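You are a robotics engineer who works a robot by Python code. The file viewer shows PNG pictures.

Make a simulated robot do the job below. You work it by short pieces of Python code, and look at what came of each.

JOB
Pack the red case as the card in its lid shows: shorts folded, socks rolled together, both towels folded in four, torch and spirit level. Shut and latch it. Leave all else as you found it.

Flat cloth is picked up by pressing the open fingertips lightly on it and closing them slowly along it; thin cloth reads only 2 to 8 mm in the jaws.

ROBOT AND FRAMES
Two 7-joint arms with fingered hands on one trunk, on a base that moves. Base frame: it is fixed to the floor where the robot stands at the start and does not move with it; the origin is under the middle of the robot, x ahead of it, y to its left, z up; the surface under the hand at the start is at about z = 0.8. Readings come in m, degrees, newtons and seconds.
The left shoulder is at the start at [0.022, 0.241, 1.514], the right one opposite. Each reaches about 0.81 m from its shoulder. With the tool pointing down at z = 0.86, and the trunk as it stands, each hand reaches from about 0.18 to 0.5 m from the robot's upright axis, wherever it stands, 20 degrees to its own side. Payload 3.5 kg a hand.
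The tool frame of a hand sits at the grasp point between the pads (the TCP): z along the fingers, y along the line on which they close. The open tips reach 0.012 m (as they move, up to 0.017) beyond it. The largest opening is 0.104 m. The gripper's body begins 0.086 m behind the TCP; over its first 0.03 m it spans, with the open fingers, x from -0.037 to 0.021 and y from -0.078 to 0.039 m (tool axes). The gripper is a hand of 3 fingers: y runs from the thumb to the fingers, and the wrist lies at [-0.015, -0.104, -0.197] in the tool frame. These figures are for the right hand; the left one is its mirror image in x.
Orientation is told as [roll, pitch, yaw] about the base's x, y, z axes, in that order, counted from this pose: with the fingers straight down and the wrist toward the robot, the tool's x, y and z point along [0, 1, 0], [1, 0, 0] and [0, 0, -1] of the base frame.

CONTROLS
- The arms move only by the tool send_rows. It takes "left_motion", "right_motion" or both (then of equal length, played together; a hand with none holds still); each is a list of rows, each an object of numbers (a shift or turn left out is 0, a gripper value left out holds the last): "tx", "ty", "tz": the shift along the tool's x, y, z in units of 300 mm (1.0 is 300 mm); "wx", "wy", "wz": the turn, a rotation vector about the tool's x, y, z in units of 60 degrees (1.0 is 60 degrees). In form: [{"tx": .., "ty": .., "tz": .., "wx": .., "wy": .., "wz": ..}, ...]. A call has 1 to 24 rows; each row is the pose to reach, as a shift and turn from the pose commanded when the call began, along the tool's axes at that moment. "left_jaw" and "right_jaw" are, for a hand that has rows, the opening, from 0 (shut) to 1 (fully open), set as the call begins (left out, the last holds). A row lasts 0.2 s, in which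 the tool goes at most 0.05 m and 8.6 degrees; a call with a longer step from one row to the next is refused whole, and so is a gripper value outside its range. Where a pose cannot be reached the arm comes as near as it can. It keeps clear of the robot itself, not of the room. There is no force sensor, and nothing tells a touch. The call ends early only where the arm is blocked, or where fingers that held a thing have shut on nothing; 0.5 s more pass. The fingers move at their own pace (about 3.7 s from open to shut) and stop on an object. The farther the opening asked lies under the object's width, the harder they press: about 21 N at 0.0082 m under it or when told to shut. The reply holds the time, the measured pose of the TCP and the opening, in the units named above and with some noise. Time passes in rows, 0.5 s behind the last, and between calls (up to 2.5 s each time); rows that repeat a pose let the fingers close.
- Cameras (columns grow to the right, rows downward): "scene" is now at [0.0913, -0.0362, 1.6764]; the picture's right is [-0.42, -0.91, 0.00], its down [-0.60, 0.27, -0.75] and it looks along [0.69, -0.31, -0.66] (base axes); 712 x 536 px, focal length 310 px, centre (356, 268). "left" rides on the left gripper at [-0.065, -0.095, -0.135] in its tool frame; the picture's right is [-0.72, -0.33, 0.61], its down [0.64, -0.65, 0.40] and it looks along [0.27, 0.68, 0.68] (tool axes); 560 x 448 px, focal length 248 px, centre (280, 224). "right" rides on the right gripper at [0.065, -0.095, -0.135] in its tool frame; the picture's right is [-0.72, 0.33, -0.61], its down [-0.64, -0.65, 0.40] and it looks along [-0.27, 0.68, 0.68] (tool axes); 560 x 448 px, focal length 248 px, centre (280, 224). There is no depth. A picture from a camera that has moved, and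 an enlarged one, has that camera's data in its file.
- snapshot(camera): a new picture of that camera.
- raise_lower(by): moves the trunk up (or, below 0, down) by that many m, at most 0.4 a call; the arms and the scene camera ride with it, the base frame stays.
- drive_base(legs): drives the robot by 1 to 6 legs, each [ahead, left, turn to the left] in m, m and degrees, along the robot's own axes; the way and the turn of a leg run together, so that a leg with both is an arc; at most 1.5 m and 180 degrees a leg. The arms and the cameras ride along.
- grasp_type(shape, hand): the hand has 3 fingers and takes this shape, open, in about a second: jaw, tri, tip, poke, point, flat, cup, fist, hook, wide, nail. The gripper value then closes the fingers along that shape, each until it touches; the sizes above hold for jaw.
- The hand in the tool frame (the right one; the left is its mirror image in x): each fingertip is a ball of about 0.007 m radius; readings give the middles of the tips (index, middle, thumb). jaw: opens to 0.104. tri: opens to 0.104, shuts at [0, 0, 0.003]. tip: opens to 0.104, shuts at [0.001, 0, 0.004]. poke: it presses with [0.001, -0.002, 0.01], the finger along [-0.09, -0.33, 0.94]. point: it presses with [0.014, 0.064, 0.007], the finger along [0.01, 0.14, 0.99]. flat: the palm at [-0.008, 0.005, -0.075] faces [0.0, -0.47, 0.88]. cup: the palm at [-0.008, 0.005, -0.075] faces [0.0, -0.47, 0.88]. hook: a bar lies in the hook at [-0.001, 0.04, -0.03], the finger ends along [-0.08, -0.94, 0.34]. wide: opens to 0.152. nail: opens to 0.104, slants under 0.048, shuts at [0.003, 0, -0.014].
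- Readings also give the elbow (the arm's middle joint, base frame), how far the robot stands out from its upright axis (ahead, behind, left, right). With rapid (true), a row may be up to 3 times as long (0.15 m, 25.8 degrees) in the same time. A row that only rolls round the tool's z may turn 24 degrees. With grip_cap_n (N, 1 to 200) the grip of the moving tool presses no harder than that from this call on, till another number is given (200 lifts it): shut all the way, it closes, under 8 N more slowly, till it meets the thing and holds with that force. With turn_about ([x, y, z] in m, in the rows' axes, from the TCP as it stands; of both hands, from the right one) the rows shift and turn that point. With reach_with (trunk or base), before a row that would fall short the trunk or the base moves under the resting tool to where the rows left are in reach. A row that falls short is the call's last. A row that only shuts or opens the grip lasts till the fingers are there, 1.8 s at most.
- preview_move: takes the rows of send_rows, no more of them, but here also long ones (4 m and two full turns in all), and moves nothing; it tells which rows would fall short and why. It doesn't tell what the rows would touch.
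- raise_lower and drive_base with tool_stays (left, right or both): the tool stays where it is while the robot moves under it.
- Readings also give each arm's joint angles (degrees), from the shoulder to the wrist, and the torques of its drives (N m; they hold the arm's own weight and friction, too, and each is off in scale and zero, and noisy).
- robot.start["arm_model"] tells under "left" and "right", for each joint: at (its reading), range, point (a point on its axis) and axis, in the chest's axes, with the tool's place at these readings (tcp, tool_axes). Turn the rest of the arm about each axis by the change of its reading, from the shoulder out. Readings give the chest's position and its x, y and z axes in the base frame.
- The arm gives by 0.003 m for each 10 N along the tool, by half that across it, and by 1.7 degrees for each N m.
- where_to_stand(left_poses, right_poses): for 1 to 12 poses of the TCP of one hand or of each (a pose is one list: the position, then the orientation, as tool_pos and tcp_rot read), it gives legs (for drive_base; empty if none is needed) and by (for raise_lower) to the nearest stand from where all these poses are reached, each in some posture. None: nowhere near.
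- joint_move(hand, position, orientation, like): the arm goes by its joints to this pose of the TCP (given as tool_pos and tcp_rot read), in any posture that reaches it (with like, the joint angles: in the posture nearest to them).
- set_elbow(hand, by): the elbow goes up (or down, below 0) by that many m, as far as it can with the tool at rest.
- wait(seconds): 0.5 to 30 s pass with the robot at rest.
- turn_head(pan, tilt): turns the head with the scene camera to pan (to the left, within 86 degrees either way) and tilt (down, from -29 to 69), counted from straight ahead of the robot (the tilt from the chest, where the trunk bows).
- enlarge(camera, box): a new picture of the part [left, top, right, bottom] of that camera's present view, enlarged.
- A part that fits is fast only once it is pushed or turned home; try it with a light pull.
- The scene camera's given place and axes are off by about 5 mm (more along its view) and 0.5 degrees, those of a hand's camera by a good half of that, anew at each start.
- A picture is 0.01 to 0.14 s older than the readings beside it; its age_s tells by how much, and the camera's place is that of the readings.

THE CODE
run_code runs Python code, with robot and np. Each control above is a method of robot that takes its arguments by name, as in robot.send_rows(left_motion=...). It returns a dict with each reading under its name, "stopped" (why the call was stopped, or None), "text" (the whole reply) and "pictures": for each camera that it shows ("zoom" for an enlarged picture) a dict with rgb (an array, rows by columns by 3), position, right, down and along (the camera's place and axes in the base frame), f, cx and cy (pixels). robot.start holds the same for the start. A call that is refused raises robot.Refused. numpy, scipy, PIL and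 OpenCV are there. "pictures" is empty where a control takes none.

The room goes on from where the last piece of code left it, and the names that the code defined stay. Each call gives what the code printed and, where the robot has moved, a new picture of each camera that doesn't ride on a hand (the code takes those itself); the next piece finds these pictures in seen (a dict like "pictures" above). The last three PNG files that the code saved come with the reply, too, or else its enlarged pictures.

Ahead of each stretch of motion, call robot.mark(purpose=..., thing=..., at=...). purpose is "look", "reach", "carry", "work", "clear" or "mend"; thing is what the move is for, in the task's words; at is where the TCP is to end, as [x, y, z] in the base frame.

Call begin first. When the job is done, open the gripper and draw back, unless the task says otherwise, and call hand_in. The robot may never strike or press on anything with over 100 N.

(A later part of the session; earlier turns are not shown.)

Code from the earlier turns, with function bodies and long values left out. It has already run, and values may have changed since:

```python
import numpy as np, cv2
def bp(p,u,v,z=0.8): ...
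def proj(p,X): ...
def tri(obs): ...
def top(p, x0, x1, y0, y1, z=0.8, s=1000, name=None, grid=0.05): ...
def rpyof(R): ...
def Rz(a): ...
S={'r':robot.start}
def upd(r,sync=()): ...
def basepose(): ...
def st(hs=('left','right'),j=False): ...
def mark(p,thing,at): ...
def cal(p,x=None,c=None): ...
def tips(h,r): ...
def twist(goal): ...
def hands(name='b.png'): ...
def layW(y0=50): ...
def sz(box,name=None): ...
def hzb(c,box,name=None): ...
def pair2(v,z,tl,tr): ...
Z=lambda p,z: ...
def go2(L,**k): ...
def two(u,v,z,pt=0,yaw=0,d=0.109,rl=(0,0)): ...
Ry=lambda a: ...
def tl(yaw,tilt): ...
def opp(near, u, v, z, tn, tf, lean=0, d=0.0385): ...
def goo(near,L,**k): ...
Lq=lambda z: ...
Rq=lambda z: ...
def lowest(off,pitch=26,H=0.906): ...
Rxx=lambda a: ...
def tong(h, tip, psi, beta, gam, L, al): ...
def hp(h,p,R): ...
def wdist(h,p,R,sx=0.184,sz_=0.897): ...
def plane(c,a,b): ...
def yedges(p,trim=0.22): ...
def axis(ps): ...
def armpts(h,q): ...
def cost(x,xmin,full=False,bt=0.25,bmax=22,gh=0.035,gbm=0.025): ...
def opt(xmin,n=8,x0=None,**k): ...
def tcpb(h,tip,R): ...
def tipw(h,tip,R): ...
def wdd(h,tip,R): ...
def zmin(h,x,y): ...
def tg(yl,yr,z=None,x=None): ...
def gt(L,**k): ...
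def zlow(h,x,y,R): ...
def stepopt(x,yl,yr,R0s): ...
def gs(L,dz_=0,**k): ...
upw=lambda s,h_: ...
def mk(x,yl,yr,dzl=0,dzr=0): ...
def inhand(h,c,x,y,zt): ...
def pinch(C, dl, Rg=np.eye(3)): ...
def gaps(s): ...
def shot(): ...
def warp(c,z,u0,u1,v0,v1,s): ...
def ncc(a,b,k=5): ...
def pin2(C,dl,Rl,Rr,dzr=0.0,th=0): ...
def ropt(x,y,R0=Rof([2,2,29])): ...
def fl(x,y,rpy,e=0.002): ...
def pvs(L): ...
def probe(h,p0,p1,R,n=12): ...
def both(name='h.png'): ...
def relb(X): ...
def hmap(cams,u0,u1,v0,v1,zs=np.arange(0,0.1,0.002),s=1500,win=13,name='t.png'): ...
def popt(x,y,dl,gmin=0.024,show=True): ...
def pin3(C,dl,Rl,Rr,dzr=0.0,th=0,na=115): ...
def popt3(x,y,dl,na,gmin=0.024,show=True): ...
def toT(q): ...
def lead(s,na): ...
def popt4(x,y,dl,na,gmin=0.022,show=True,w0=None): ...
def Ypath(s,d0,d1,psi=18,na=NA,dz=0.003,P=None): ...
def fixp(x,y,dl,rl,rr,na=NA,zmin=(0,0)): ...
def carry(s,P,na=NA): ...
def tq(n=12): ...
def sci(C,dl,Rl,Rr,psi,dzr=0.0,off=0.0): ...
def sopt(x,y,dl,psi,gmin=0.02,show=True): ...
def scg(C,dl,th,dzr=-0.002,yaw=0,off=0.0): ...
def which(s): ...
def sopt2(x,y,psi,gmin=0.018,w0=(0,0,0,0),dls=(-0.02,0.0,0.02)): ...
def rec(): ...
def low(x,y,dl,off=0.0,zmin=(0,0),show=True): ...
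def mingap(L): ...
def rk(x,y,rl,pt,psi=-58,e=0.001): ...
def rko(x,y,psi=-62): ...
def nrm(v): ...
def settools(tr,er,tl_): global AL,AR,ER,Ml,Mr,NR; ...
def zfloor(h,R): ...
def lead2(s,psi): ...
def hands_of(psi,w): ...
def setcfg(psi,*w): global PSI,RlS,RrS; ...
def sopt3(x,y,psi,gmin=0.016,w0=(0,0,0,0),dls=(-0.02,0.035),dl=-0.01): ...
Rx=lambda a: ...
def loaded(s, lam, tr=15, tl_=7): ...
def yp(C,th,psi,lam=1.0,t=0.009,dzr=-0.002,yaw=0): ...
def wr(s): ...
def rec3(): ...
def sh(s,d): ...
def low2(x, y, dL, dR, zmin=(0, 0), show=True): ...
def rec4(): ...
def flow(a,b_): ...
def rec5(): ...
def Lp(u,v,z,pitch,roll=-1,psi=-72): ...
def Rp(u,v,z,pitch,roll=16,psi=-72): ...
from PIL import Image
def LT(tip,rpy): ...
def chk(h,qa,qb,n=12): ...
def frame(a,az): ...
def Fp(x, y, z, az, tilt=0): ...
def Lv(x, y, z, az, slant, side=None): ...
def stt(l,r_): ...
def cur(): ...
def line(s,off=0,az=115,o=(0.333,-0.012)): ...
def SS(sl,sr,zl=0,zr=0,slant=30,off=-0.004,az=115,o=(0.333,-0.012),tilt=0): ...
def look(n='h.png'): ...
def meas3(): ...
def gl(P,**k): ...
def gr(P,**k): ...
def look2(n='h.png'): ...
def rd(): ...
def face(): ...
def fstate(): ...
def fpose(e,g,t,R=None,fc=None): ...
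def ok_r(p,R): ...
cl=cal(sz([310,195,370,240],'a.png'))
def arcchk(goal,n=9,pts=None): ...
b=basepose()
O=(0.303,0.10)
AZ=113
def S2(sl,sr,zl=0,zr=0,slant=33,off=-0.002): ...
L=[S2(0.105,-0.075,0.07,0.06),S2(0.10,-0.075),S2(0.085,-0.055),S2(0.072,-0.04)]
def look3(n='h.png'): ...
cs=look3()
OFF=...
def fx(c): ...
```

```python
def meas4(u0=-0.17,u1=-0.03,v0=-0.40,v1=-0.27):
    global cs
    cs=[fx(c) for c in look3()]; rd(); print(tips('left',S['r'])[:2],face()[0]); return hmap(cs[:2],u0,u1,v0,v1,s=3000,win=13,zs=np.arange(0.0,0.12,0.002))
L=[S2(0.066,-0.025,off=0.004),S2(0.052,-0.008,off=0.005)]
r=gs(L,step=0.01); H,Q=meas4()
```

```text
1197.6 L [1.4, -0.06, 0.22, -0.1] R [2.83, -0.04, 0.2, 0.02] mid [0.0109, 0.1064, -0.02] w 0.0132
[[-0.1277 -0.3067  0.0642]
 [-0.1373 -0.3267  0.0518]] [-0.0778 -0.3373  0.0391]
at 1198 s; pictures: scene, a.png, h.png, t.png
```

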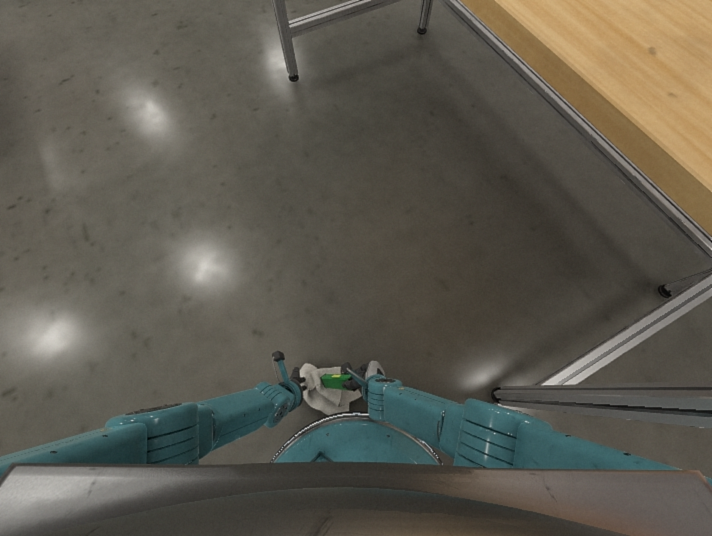

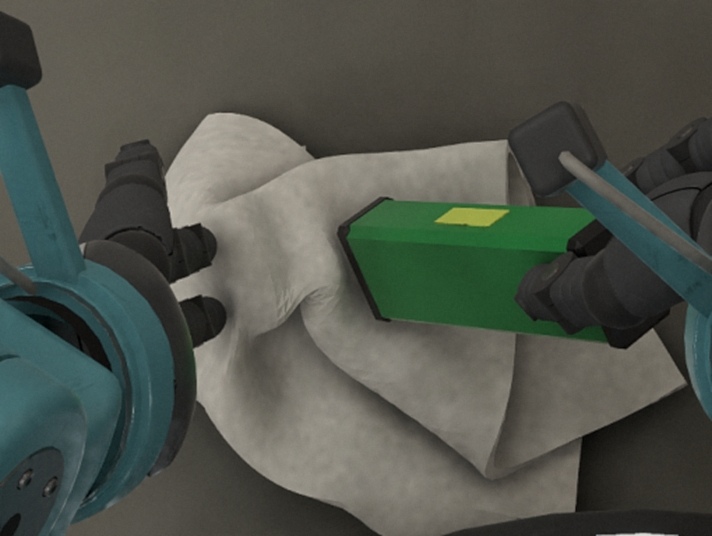

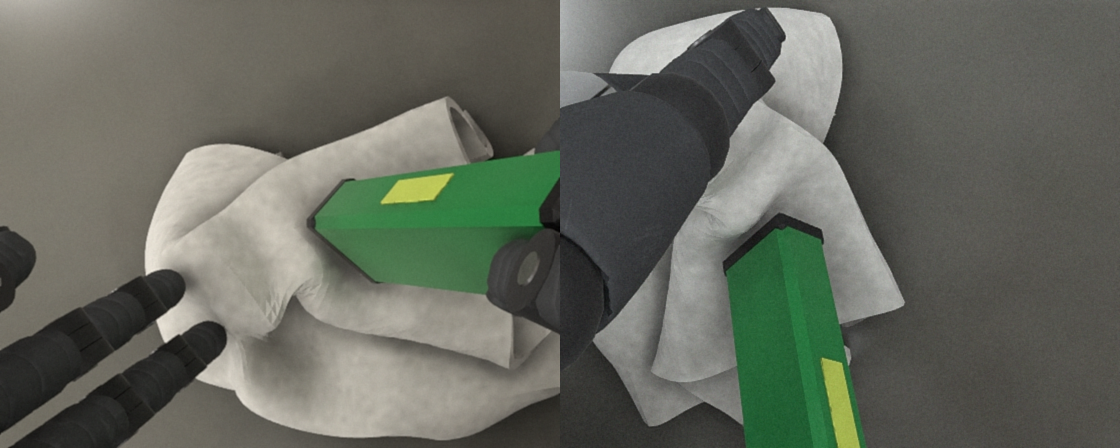

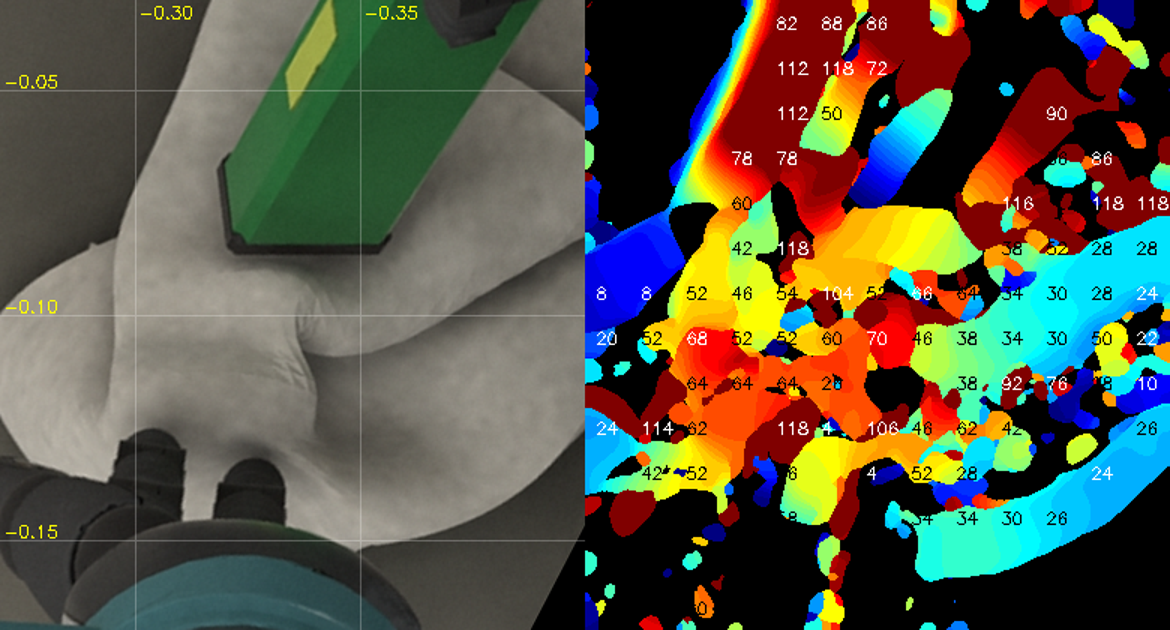

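```python
def S3(sl,sr,ol,or_,zl=0,zr=0,slant=34): return stt(Fp(*line(sl,ol,AZ,O),zl,AZ-180),Lv(*line(sr,or_,AZ,O),zr,AZ,slant))
L=[S3(0.046,-0.003,0.005,0.004),S3(0.04,0.002,0.005,0.008)]
print(L[-1][0],L[-1][2]); print(gs(L,preview=True))
r=gs(L,step=0.006); H,Q=meas4(-0.15,-0.06,-0.375,-0.285); print(fstate())
```

```text
[0.292  0.1388 0.0529] [0.3096 0.105  0.0447]
every row is in reach
1198.8 L [1.22, -0.05, 0.31, -0.1] R [3.44, 0.02, 0.21, -0.05] mid [0.0115, 0.1067, -0.0202] w 0.0132
[[-0.1154 -0.3075  0.0661]
 [-0.1253 -0.328   0.0533]] [-0.087  -0.3286  0.0447]
[-0.0003  0.0192 -0.0132]
at 1199 s; pictures: scene, a.png, h.png, t.png
```

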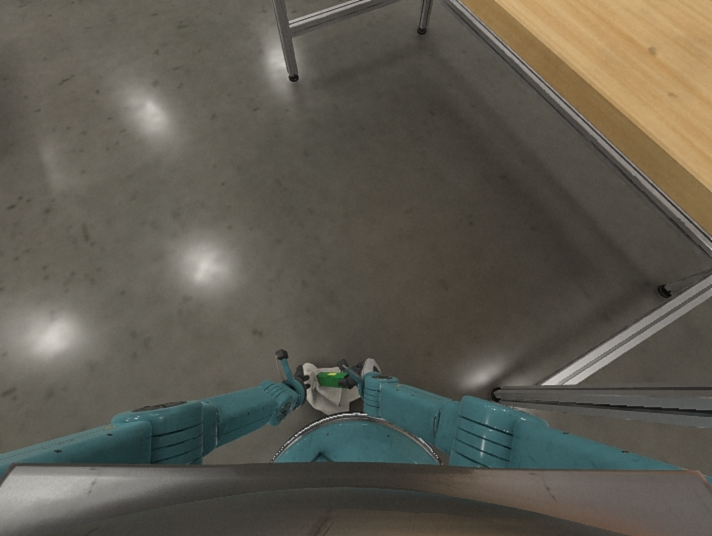

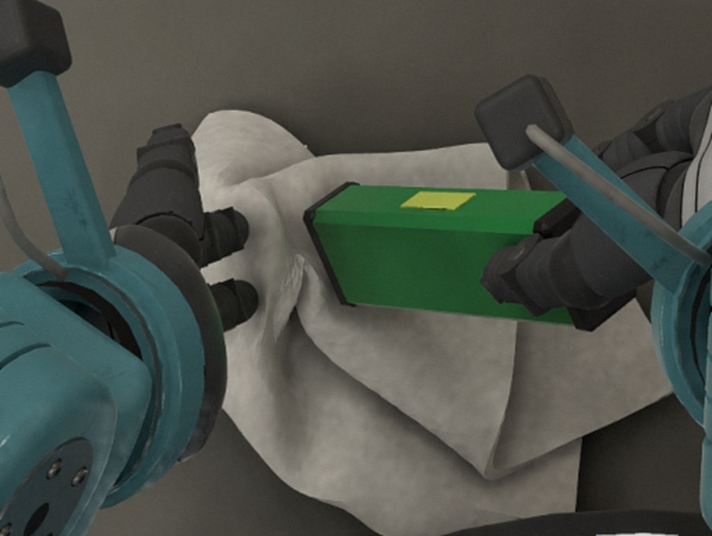

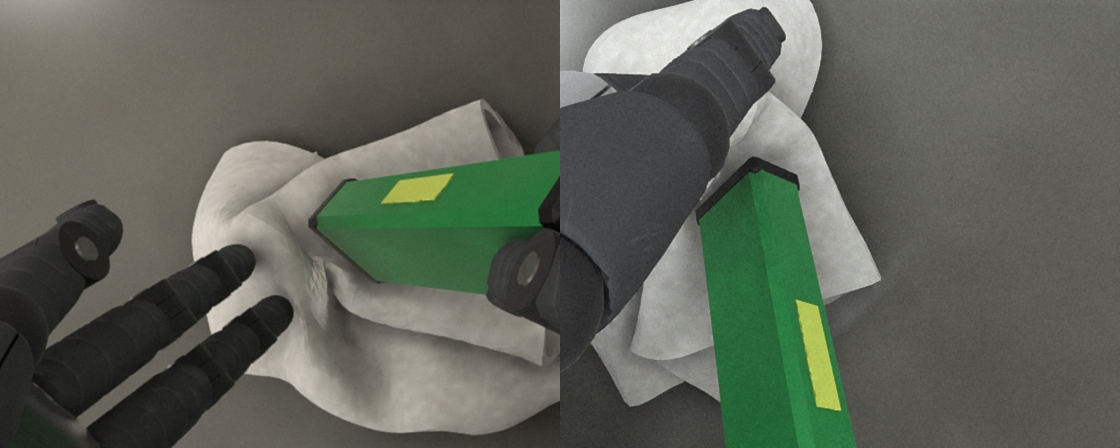

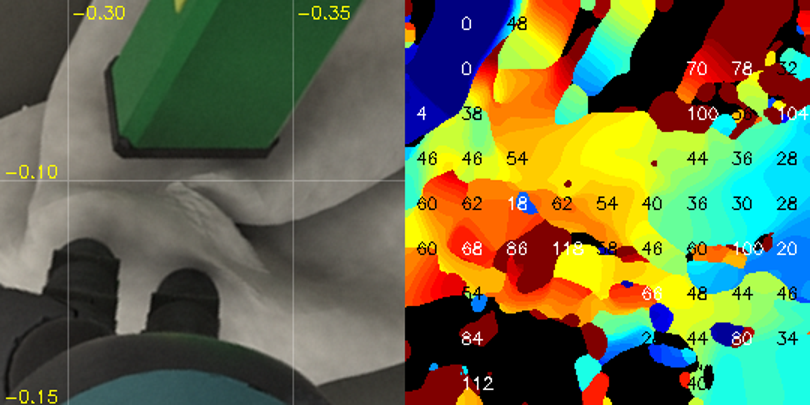

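```python
P=[Fp(*line(s_,o_,AZ,O),0,AZ-180) for s_,o_ in ((0.032,0.007),(0.025,0.009))]; print(P[-1][0])
r=gl(P,step=0.005); print(fstate())
def look4(n='h.png'):
    a=hzb('right',[135,245,215,309]); d=sz([300,365,340,395]); im=Image.fromarray(d['rgb']).resize((595,448)); Image.fromarray(np.hstack([np.array(im),a['rgb']])).save(n); rd(); return fx(cal(d)),fx(cal(a))
cs=look4(); H,Q=hmap(cs,-0.135,-0.075,-0.355,-0.295,s=6000,win=21,zs=np.arange(0.03,0.1,0.001))
```

```text
[0.3015 0.1265 0.0557]
[ 0.0044  0.0073 -0.0039]
1199.8 L [1.36, -0.08, 0.27, -0.1] R [3.35, -0.01, 0.24, -0.02] mid [0.0115, 0.1067, -0.0202] w 0.0132
at 1200 s; pictures: scene, h.png, t.png
```

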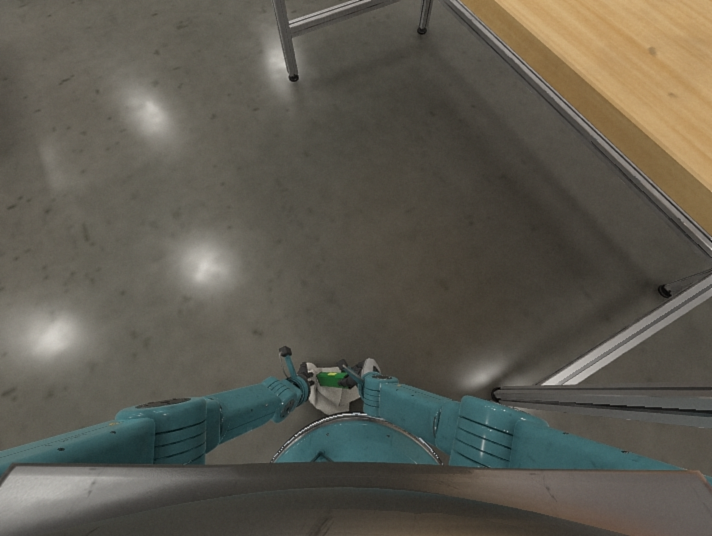

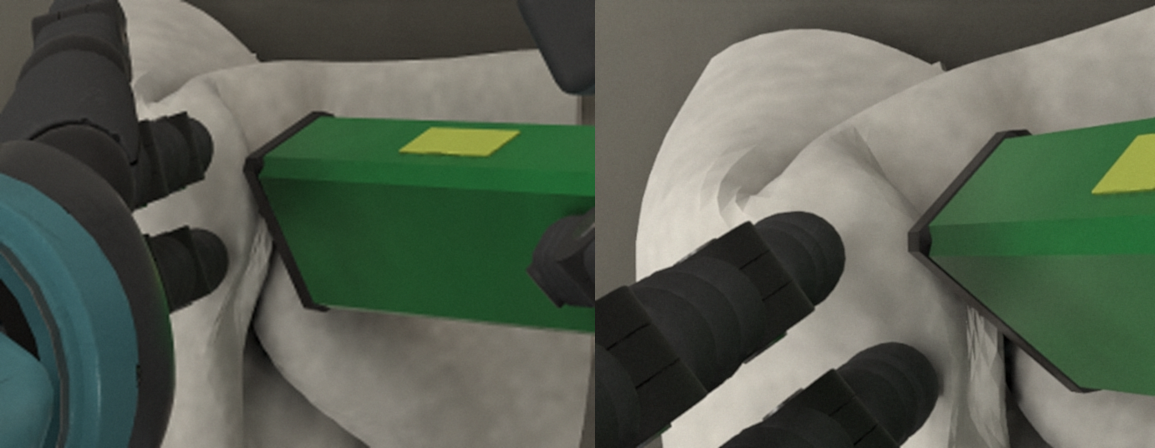

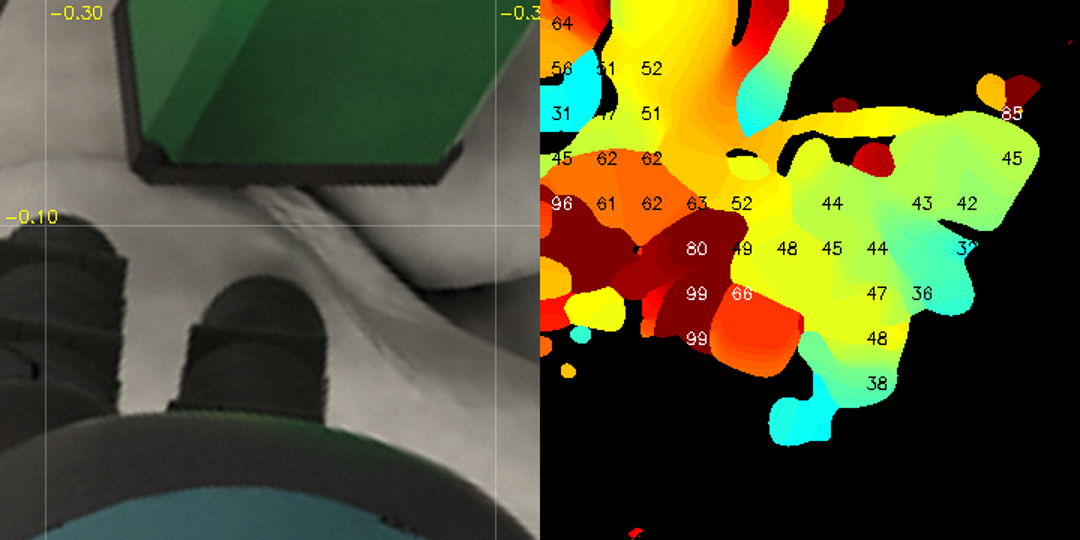

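```python
for x,y in ((0.30,-0.12),(0.30,-0.16),(0.33,-0.2)):
    p,R=Lv(x,y,0,142,0,side=0); print(x,y,p,zlow('right',x,y,R),zfloor('right',R),np.round(rpyof(R)))
# leg position from the pictures
c1=cal(sz([470,365,560,433],'a.png')); print(bp(c1,225,190,0.0))
```

```text
0.3 -0.12 [ 0.3    -0.12    0.0031] 0.003126050233493438 0.0020000000000000005 [ -8.  10. -32.]
0.3 -0.16 [ 0.3   -0.16   0.002] -0.007595012953999114 0.0020000000000000005 [ -8.  10. -32.]
0.33 -0.2 [ 0.33  -0.2    0.002] -0.011134766162604892 0.0020000000000000005 [ -8.  10. -32.]
[ 0.3722 -0.5976  0.    ]
at 1200 s; pictures: a.png
```

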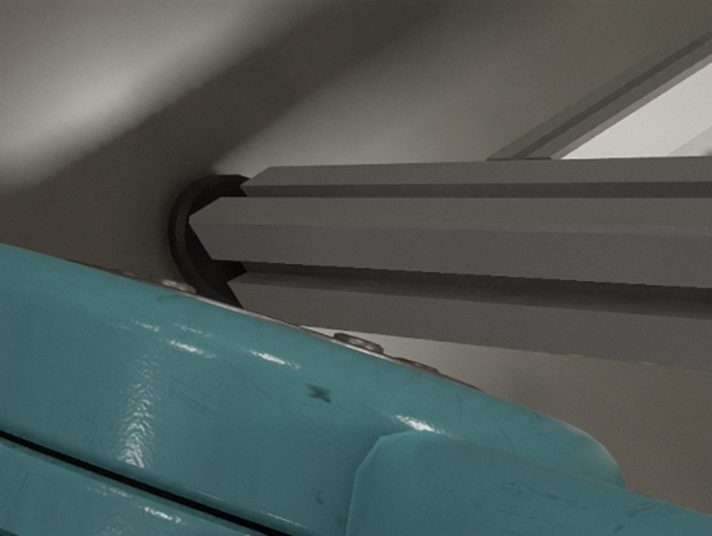

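```python
print(tri([(cl,318,443),(c1,189,219)])); print(tri([(cl,388,412),(c1,228,282)])); print(tri([(cl,362,424),(c1,211,259)]))
mark('mend','white towel',[-0.19,-0.278,0.13])
L=[stt(Fp(0.28,0.17,0.10,-67),Lv(0.315,0.08,0.09,113,30)),stt(Fp(0.26,0.25,0.2,-67),Lv(0.30,-0.14,0.09,142,0,side=0))]
print(gs(L,preview=True))
r=gs(L); st(j=True)
c1=cal(sz([265,330,375,413],'a.png')); top(c1,-0.22,0.04,-0.48,-0.22,z=0.02,s=2000,name='t.png')
OUT=np.array([[-0.11,-0.267],[-0.15,-0.29],[-0.16,-0.33],[-0.15,-0.375],[-0.115,-0.425],[-0.06,-0.447],[-0.005,-0.425],[-0.01,-0.365],[-0.02,-0.323]])
arcchk((-0.485,-0.135,0))
```

```text
(array([ 0.3441, -0.5937,  0.0269]), [array([ 1.7, -1.4]), array([-1.4, -1.5])])
(array([ 0.3424, -0.6165,  0.0306]), [array([ 2.6, -2.2]), array([-2.3, -2.3])])
(array([ 0.3406, -0.6071,  0.0335]), [array([ 1.9, -1.6]), array([-1.7, -1.7])])
every row is in reach
left T [-0.1559 -0.3072  0.2724] rpy [ -8.   51.6 168.4] err mm [ 0.2 -1.   0.2] w 0.0
   q [-8.2, 22.1, -21.0, 97.8, 13.5, -41.9, 133.7] tq [-2.88, 2.89, 0.68, 4.03, -0.06, 0.12, -0.03] elbow [-0.4254 -0.4562  0.653 ]
right T [ 0.1245 -0.4478  0.219 ] rpy [-7.6 10.  29.8] err mm [ 1.  -0.  -0.3] w 0.0132
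   q [34.0, 18.5, -86.1, 75.8, -14.3, -76.7, 119.8] tq [3.31, -1.86, 0.38, 4.64, -0.29, -0.28, -0.01] elbow [ 0.2359 -0.6064  0.603 ]
t 1202.4 base [-0.1402 -0.6511 61.9   ] chest z 0.9062
[-0.14  -0.651] 62 0.219
[-0.211 -0.611] 54 0.21
[-0.276 -0.562] 46 0.212
[-0.334 -0.505] 39 0.226
[-0.384 -0.441] 31 0.243
[-0.425 -0.37 ] 23 0.268
[-0.455 -0.295] 15 0.297
[-0.476 -0.216] 8 0.334
[-0.485 -0.135] 0 0.369
at 1202 s; pictures: scene, a.png, t.png
```

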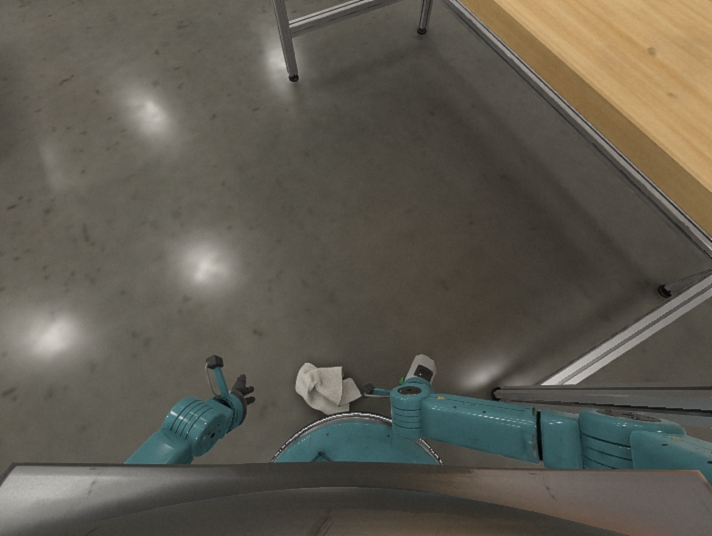

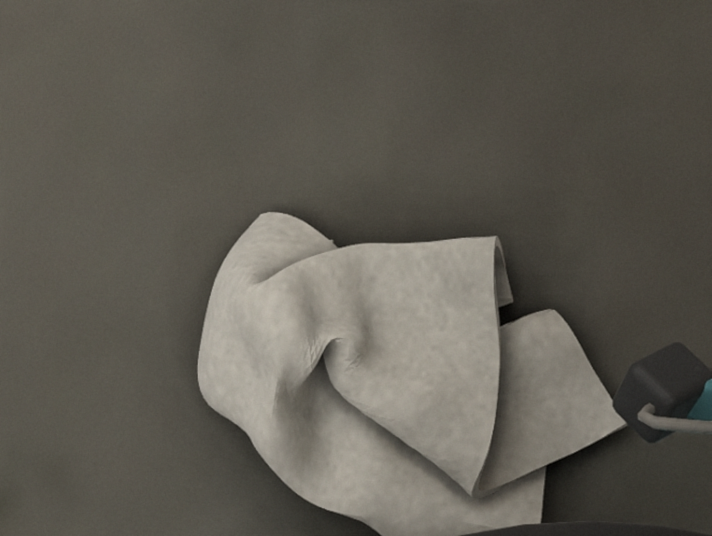

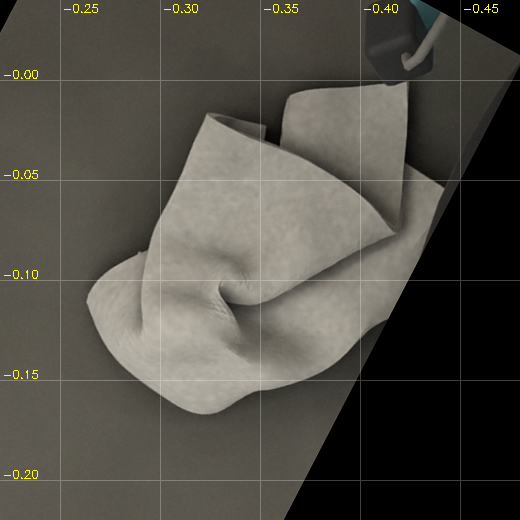

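```python
def tw2(a,g):
    d=Rz(-a[2])@[g[0]-a[0],g[1]-a[1],0]; th=np.radians(g[2]-a[2])
    A,Bq=(np.sin(th)/th,(1-np.cos(th))/th) if abs(th)>1e-6 else (1,0)
    v=np.linalg.solve([[A,-Bq],[Bq,A]],d[:2]); return [float(v[0]),float(v[1]),float(g[2]-a[2])]
def drive2(goals,**kw):
    global b
    a=basepose(); legs=[]
    for g in goals: legs.append(tw2(a,g)); a=g
    r=robot.drive_base(legs=legs,**kw); upd(r,('left','right')); b=basepose(); st(); 
    if r['stopped'] or 'cut short' in r['text']: print('!!',r['stopped'],r['text'].split('\n')[-1])
    return r
print(tw2(basepose(),(-0.485,-0.135,0)),twist((-0.485,-0.135,0)))
drive2([(-0.35,-0.57,35),(-0.477,-0.143,0)])
c1=cal(sz([350,305,460,388],'a.png')); top(c1,-0.24,0.04,-0.48,-0.2,z=0.02,s=2000,name='t.png'); print(face()[0])
```

```text
[-0.03177056668833589, 0.6511150255357219, -61.89999999999999] [ -0.0318   0.6511 -61.9   ]
left T [-0.177   0.0318  0.272 ] rpy [ -8.1  51.6 105.7] err mm [0. 0. 0.] w 0.0
right T [-0.1731 -0.2816  0.2195] rpy [ -7.6   9.9 -32.8] err mm [0. 0. 0.] w 0.0132
t 1206.6 base [-0.4801 -0.1391 -0.5   ] chest z 0.9059
[-0.1762 -0.2849  0.0902]
at 1207 s; pictures: scene, a.png, t.png
```

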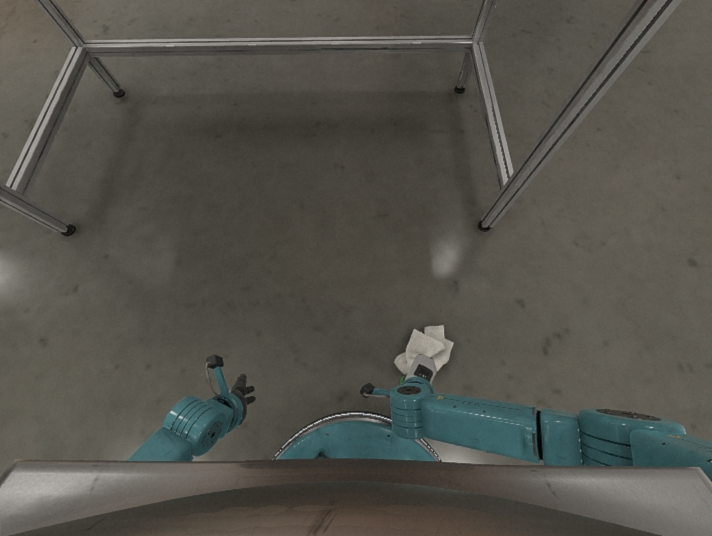

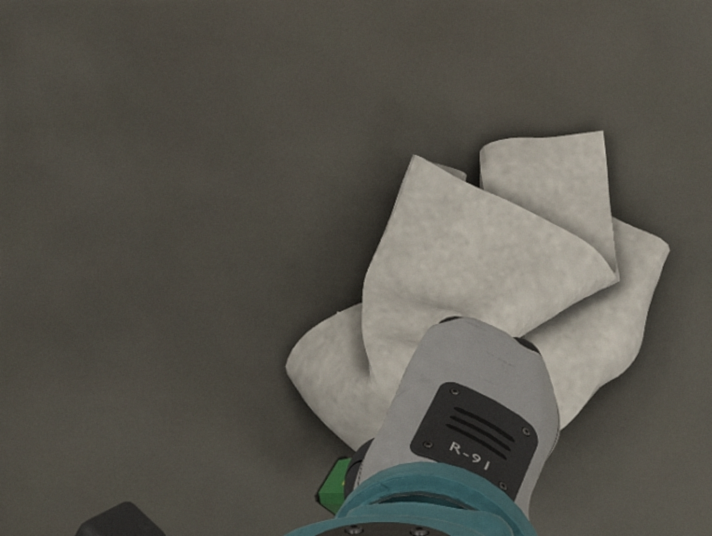

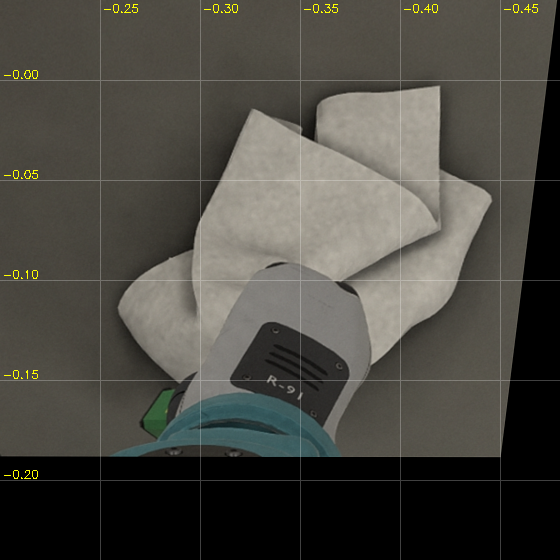

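```python
mark('mend','white towel',[0.2,-0.58,0.13])
r=gr([Lv(0.304,-0.145,0.004,142,0,side=0)],step=0.03); st(['right']); rd()
d=np.array([np.cos(np.radians(-37.5)),np.sin(np.radians(-37.5))])
b0=basepose(); drive2([(*(b0[:2]+d*0.2),0)]); rd()
def look5(n='h.png'):
    a=hzb('right',[60,150,360,390]); d=sz([365,315,475,398],'a.png'); Image.fromarray(a['rgb']).save(n); return cal(d),cal(a)
cs=look5()
```

```text
right T [-0.1742 -0.2836  0.1328] rpy [ -7.6  10.  -32.3] err mm [-0.3  0.2 -0.5] w 0.0132
t 1207.9 base [-0.4801 -0.1386 -0.5   ] chest z 0.9059
1207.9 L [3.69, 0.05, 0.29, -0.06] R [2.48, -0.21, -0.26, 0.06] mid [0.0115, 0.1067, -0.0202] w 0.0132
left T [-0.0208 -0.084   0.2718] rpy [ -8.   51.6 106.6] err mm [0. 0. 0.] w 0.0
right T [-0.0135 -0.3994  0.1327] rpy [ -7.6  10.1 -31.5] err mm [0. 0. 0.] w 0.0128
t 1219.3 base [-0.3179 -0.2634  0.    ] chest z 0.9057
1219.3 L [3.96, -0.04, 0.15, -0.04] R [2.72, -0.16, -0.38, 0.01] mid [0.0115, 0.1067, -0.0202] w 0.0128
at 1219 s; pictures: scene, a.png, h.png
```

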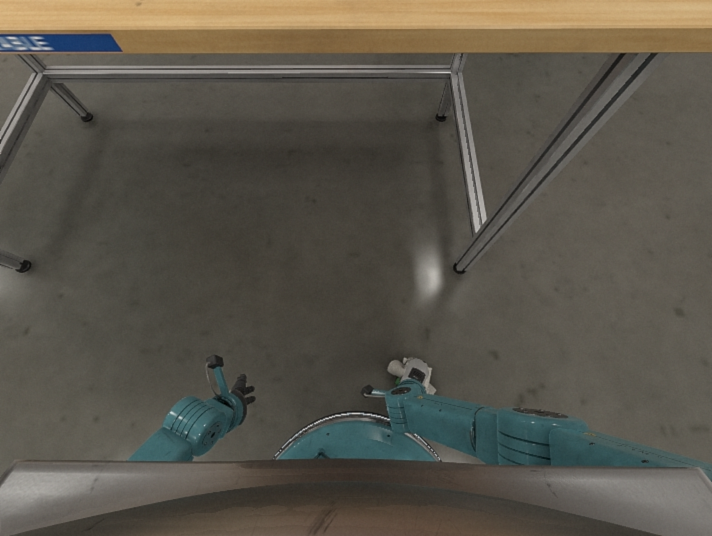

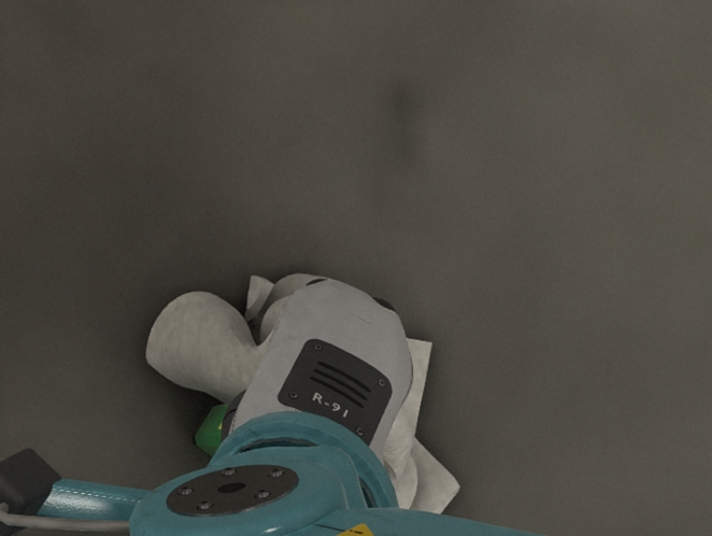

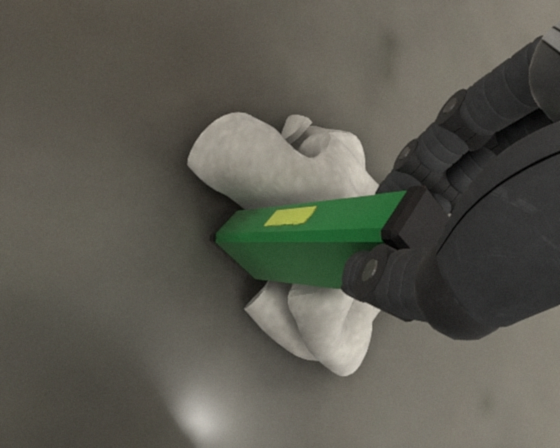

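```python
hands('h.png')
c=cal({**robot.snapshot(camera='left')['pictures']['left'],'cam':'left'}); X=face()[0]+[0.03,-0.02,0.03]; uv=proj(c,X); print(uv)
```

```text
[372.1215 376.7851]
at 1220 s; pictures: h.png
```

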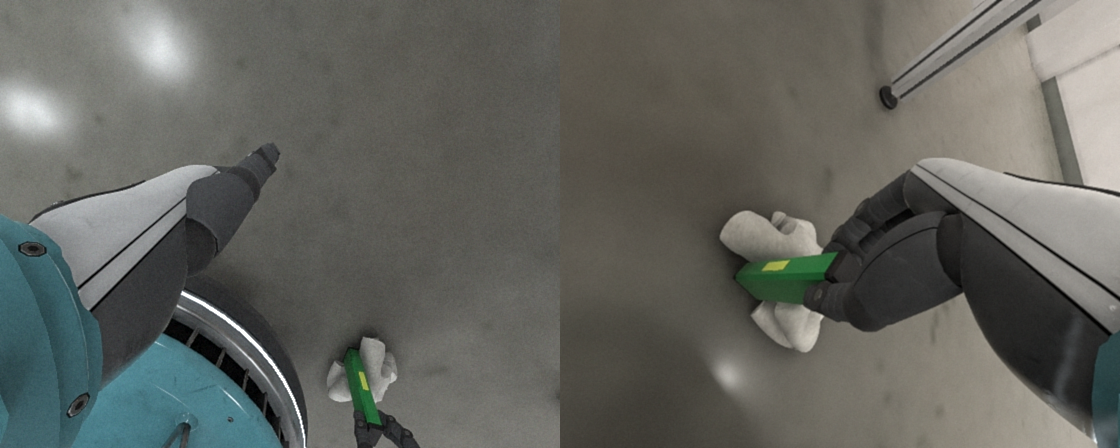

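```python
c3=cal(hzb('left',[310,325,415,409],'b.png'))
m=face()[0]; H,Q=hmap([cs[1],c3],m[0]-0.08,m[0]+0.1,m[1]-0.12,m[1]+0.08,s=2200,win=13,zs=np.arange(0,0.12,0.002))
for z in (0,0.03,0.06,0.09): print(z,proj(c3,m*[1,1,0]+[0.02,0.005,z]))
```

```text
0 [259.7799 155.4946]
0.03 [280.5172 217.0545]
0.06 [304.0444 286.8961]
0.09 [330.9649 366.8112]
at 1220 s; pictures: b.png, t.png
```

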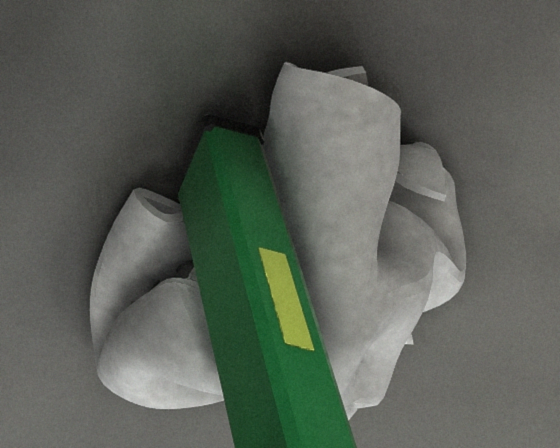

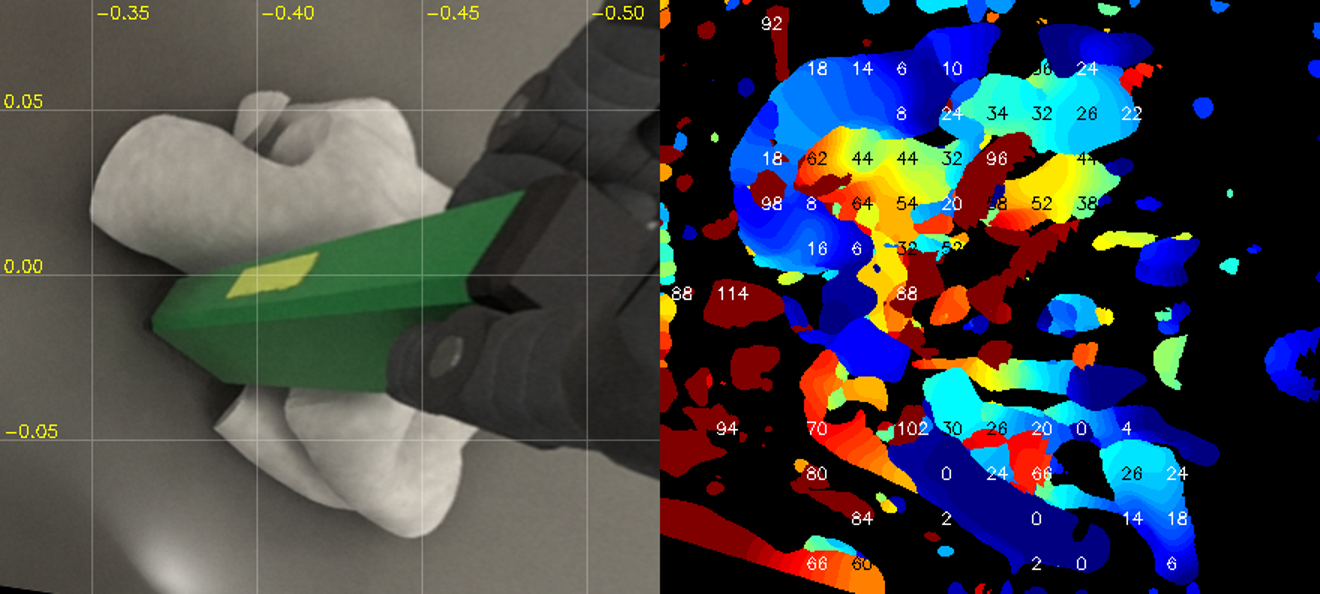

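```python
print(face()[0])
d=np.array([np.cos(np.radians(-46)),np.sin(np.radians(-46))])
b0=basepose(); drive2([(*(b0[:2]+d*0.18),0)]); rd(); print(face()[0])
def look6(n='h.png'):
    a=hzb('right',[60,150,360,390]); c=hzb('left',[305,315,425,411]); Image.fromarray(np.hstack([a['rgb'],c['rgb']])).save(n); return cal(a),cal(c)
cs=look6()
```

```text
[-0.0169 -0.4024  0.0034]
left T [ 0.1049 -0.2162  0.2719] rpy [ -8.   51.6 106.9] err mm [0. 0. 0.] w 0.0
right T [ 0.1141 -0.5316  0.1328] rpy [ -7.6  10.  -31.1] err mm [0. 0. 0.] w 0.0126
t 1232.3 base [-0.1959 -0.3956  0.7   ] chest z 0.9058
1232.3 L [3.88, -0.02, 0.2, -0.05] R [2.6, -0.11, -0.36, 0.02] mid [0.0115, 0.1067, -0.0202] w 0.0126
[ 0.1109 -0.5348  0.0035]
at 1232 s; pictures: scene, h.png
```

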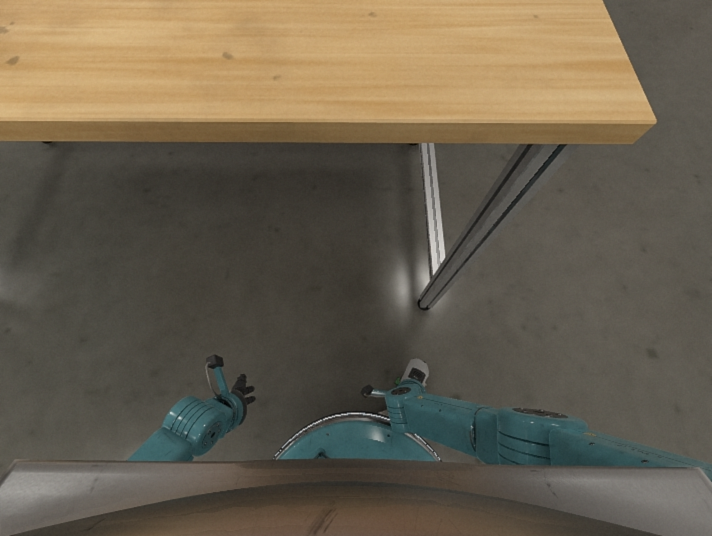

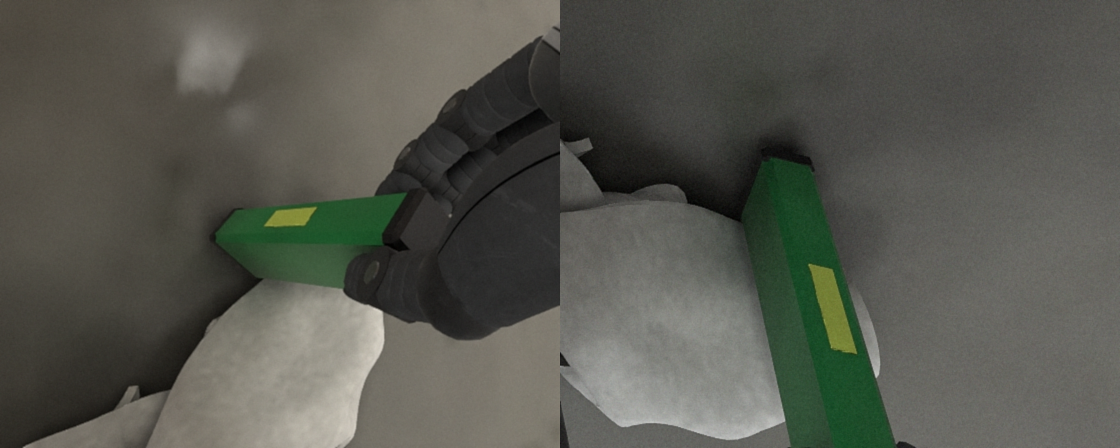

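```python
a=hzb('right',[0,224,280,448]); c=hzb('left',[230,288,430,448]); Image.fromarray(np.hstack([a['rgb'],c['rgb']])).save('h.png'); cs=[cal(a),cal(c)]
hands('b.png')
m=face()[0]; H,Q=hmap(cs,m[0]-0.17,m[0]+0.05,m[1]-0.12,m[1]+0.1,s=2000,win=13,zs=np.arange(0,0.12,0.002))
```

```text
at 1232 s; pictures: h.png, b.png, t.png
```

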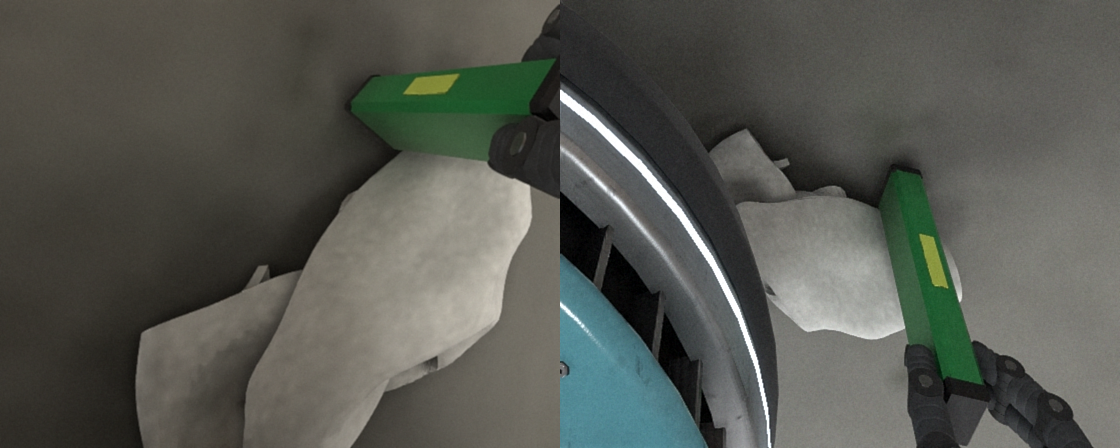

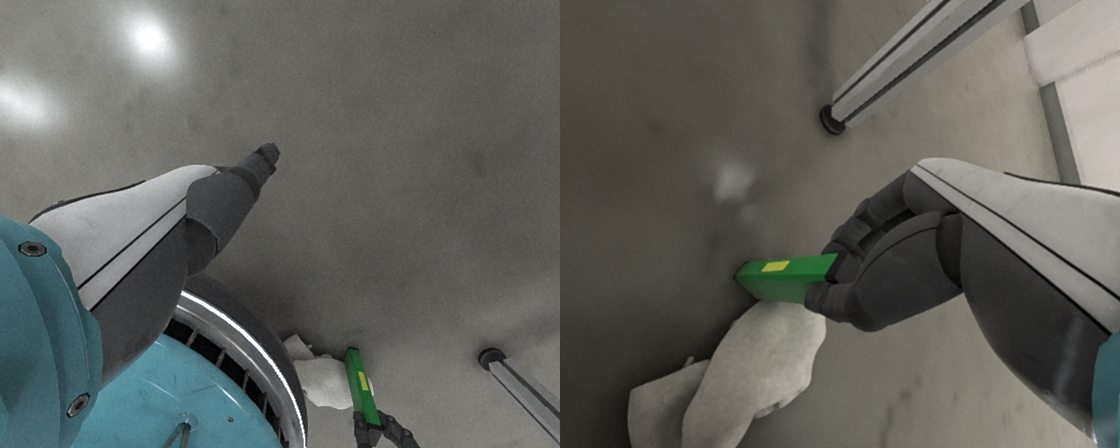

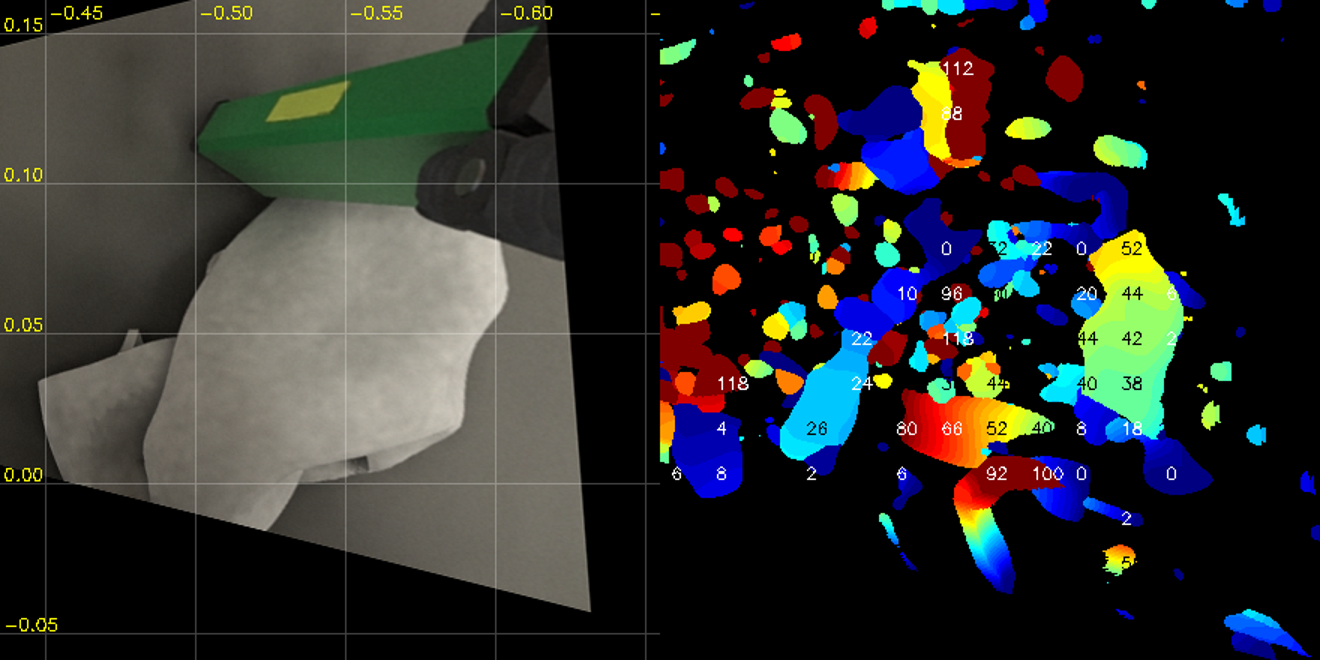

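```python
r=gr([Lv(0.304,-0.145,0.095,142,0,side=0)],step=0.04)
drive2([(-0.37,-0.33,0)])
c1=cal(sz([360,295,490,393],'a.png')); a=cal(hzb('right',[120,130,400,354],'b.png')); c=cal(hzb('left',[340,280,500,408],'h.png'))
cs=[c1,a,c]
H,Q=hmap([c1,c],-0.1,0.16,-0.66,-0.40,s=1700,win=11,zs=np.arange(0,0.12,0.002))
```

```text
left T [-0.0649 -0.1547  0.272 ] rpy [ -8.1  51.6 106.2] err mm [0. 0. 0.] w 0.0
right T [-0.0606 -0.4724  0.2246] rpy [ -7.7  10.  -31.9] err mm [0. 0. 0.] w 0.013
t 1235.1 base [-0.3654 -0.3305 -0.4   ] chest z 0.9059
at 1235 s; pictures: scene, b.png, h.png, t.png
```

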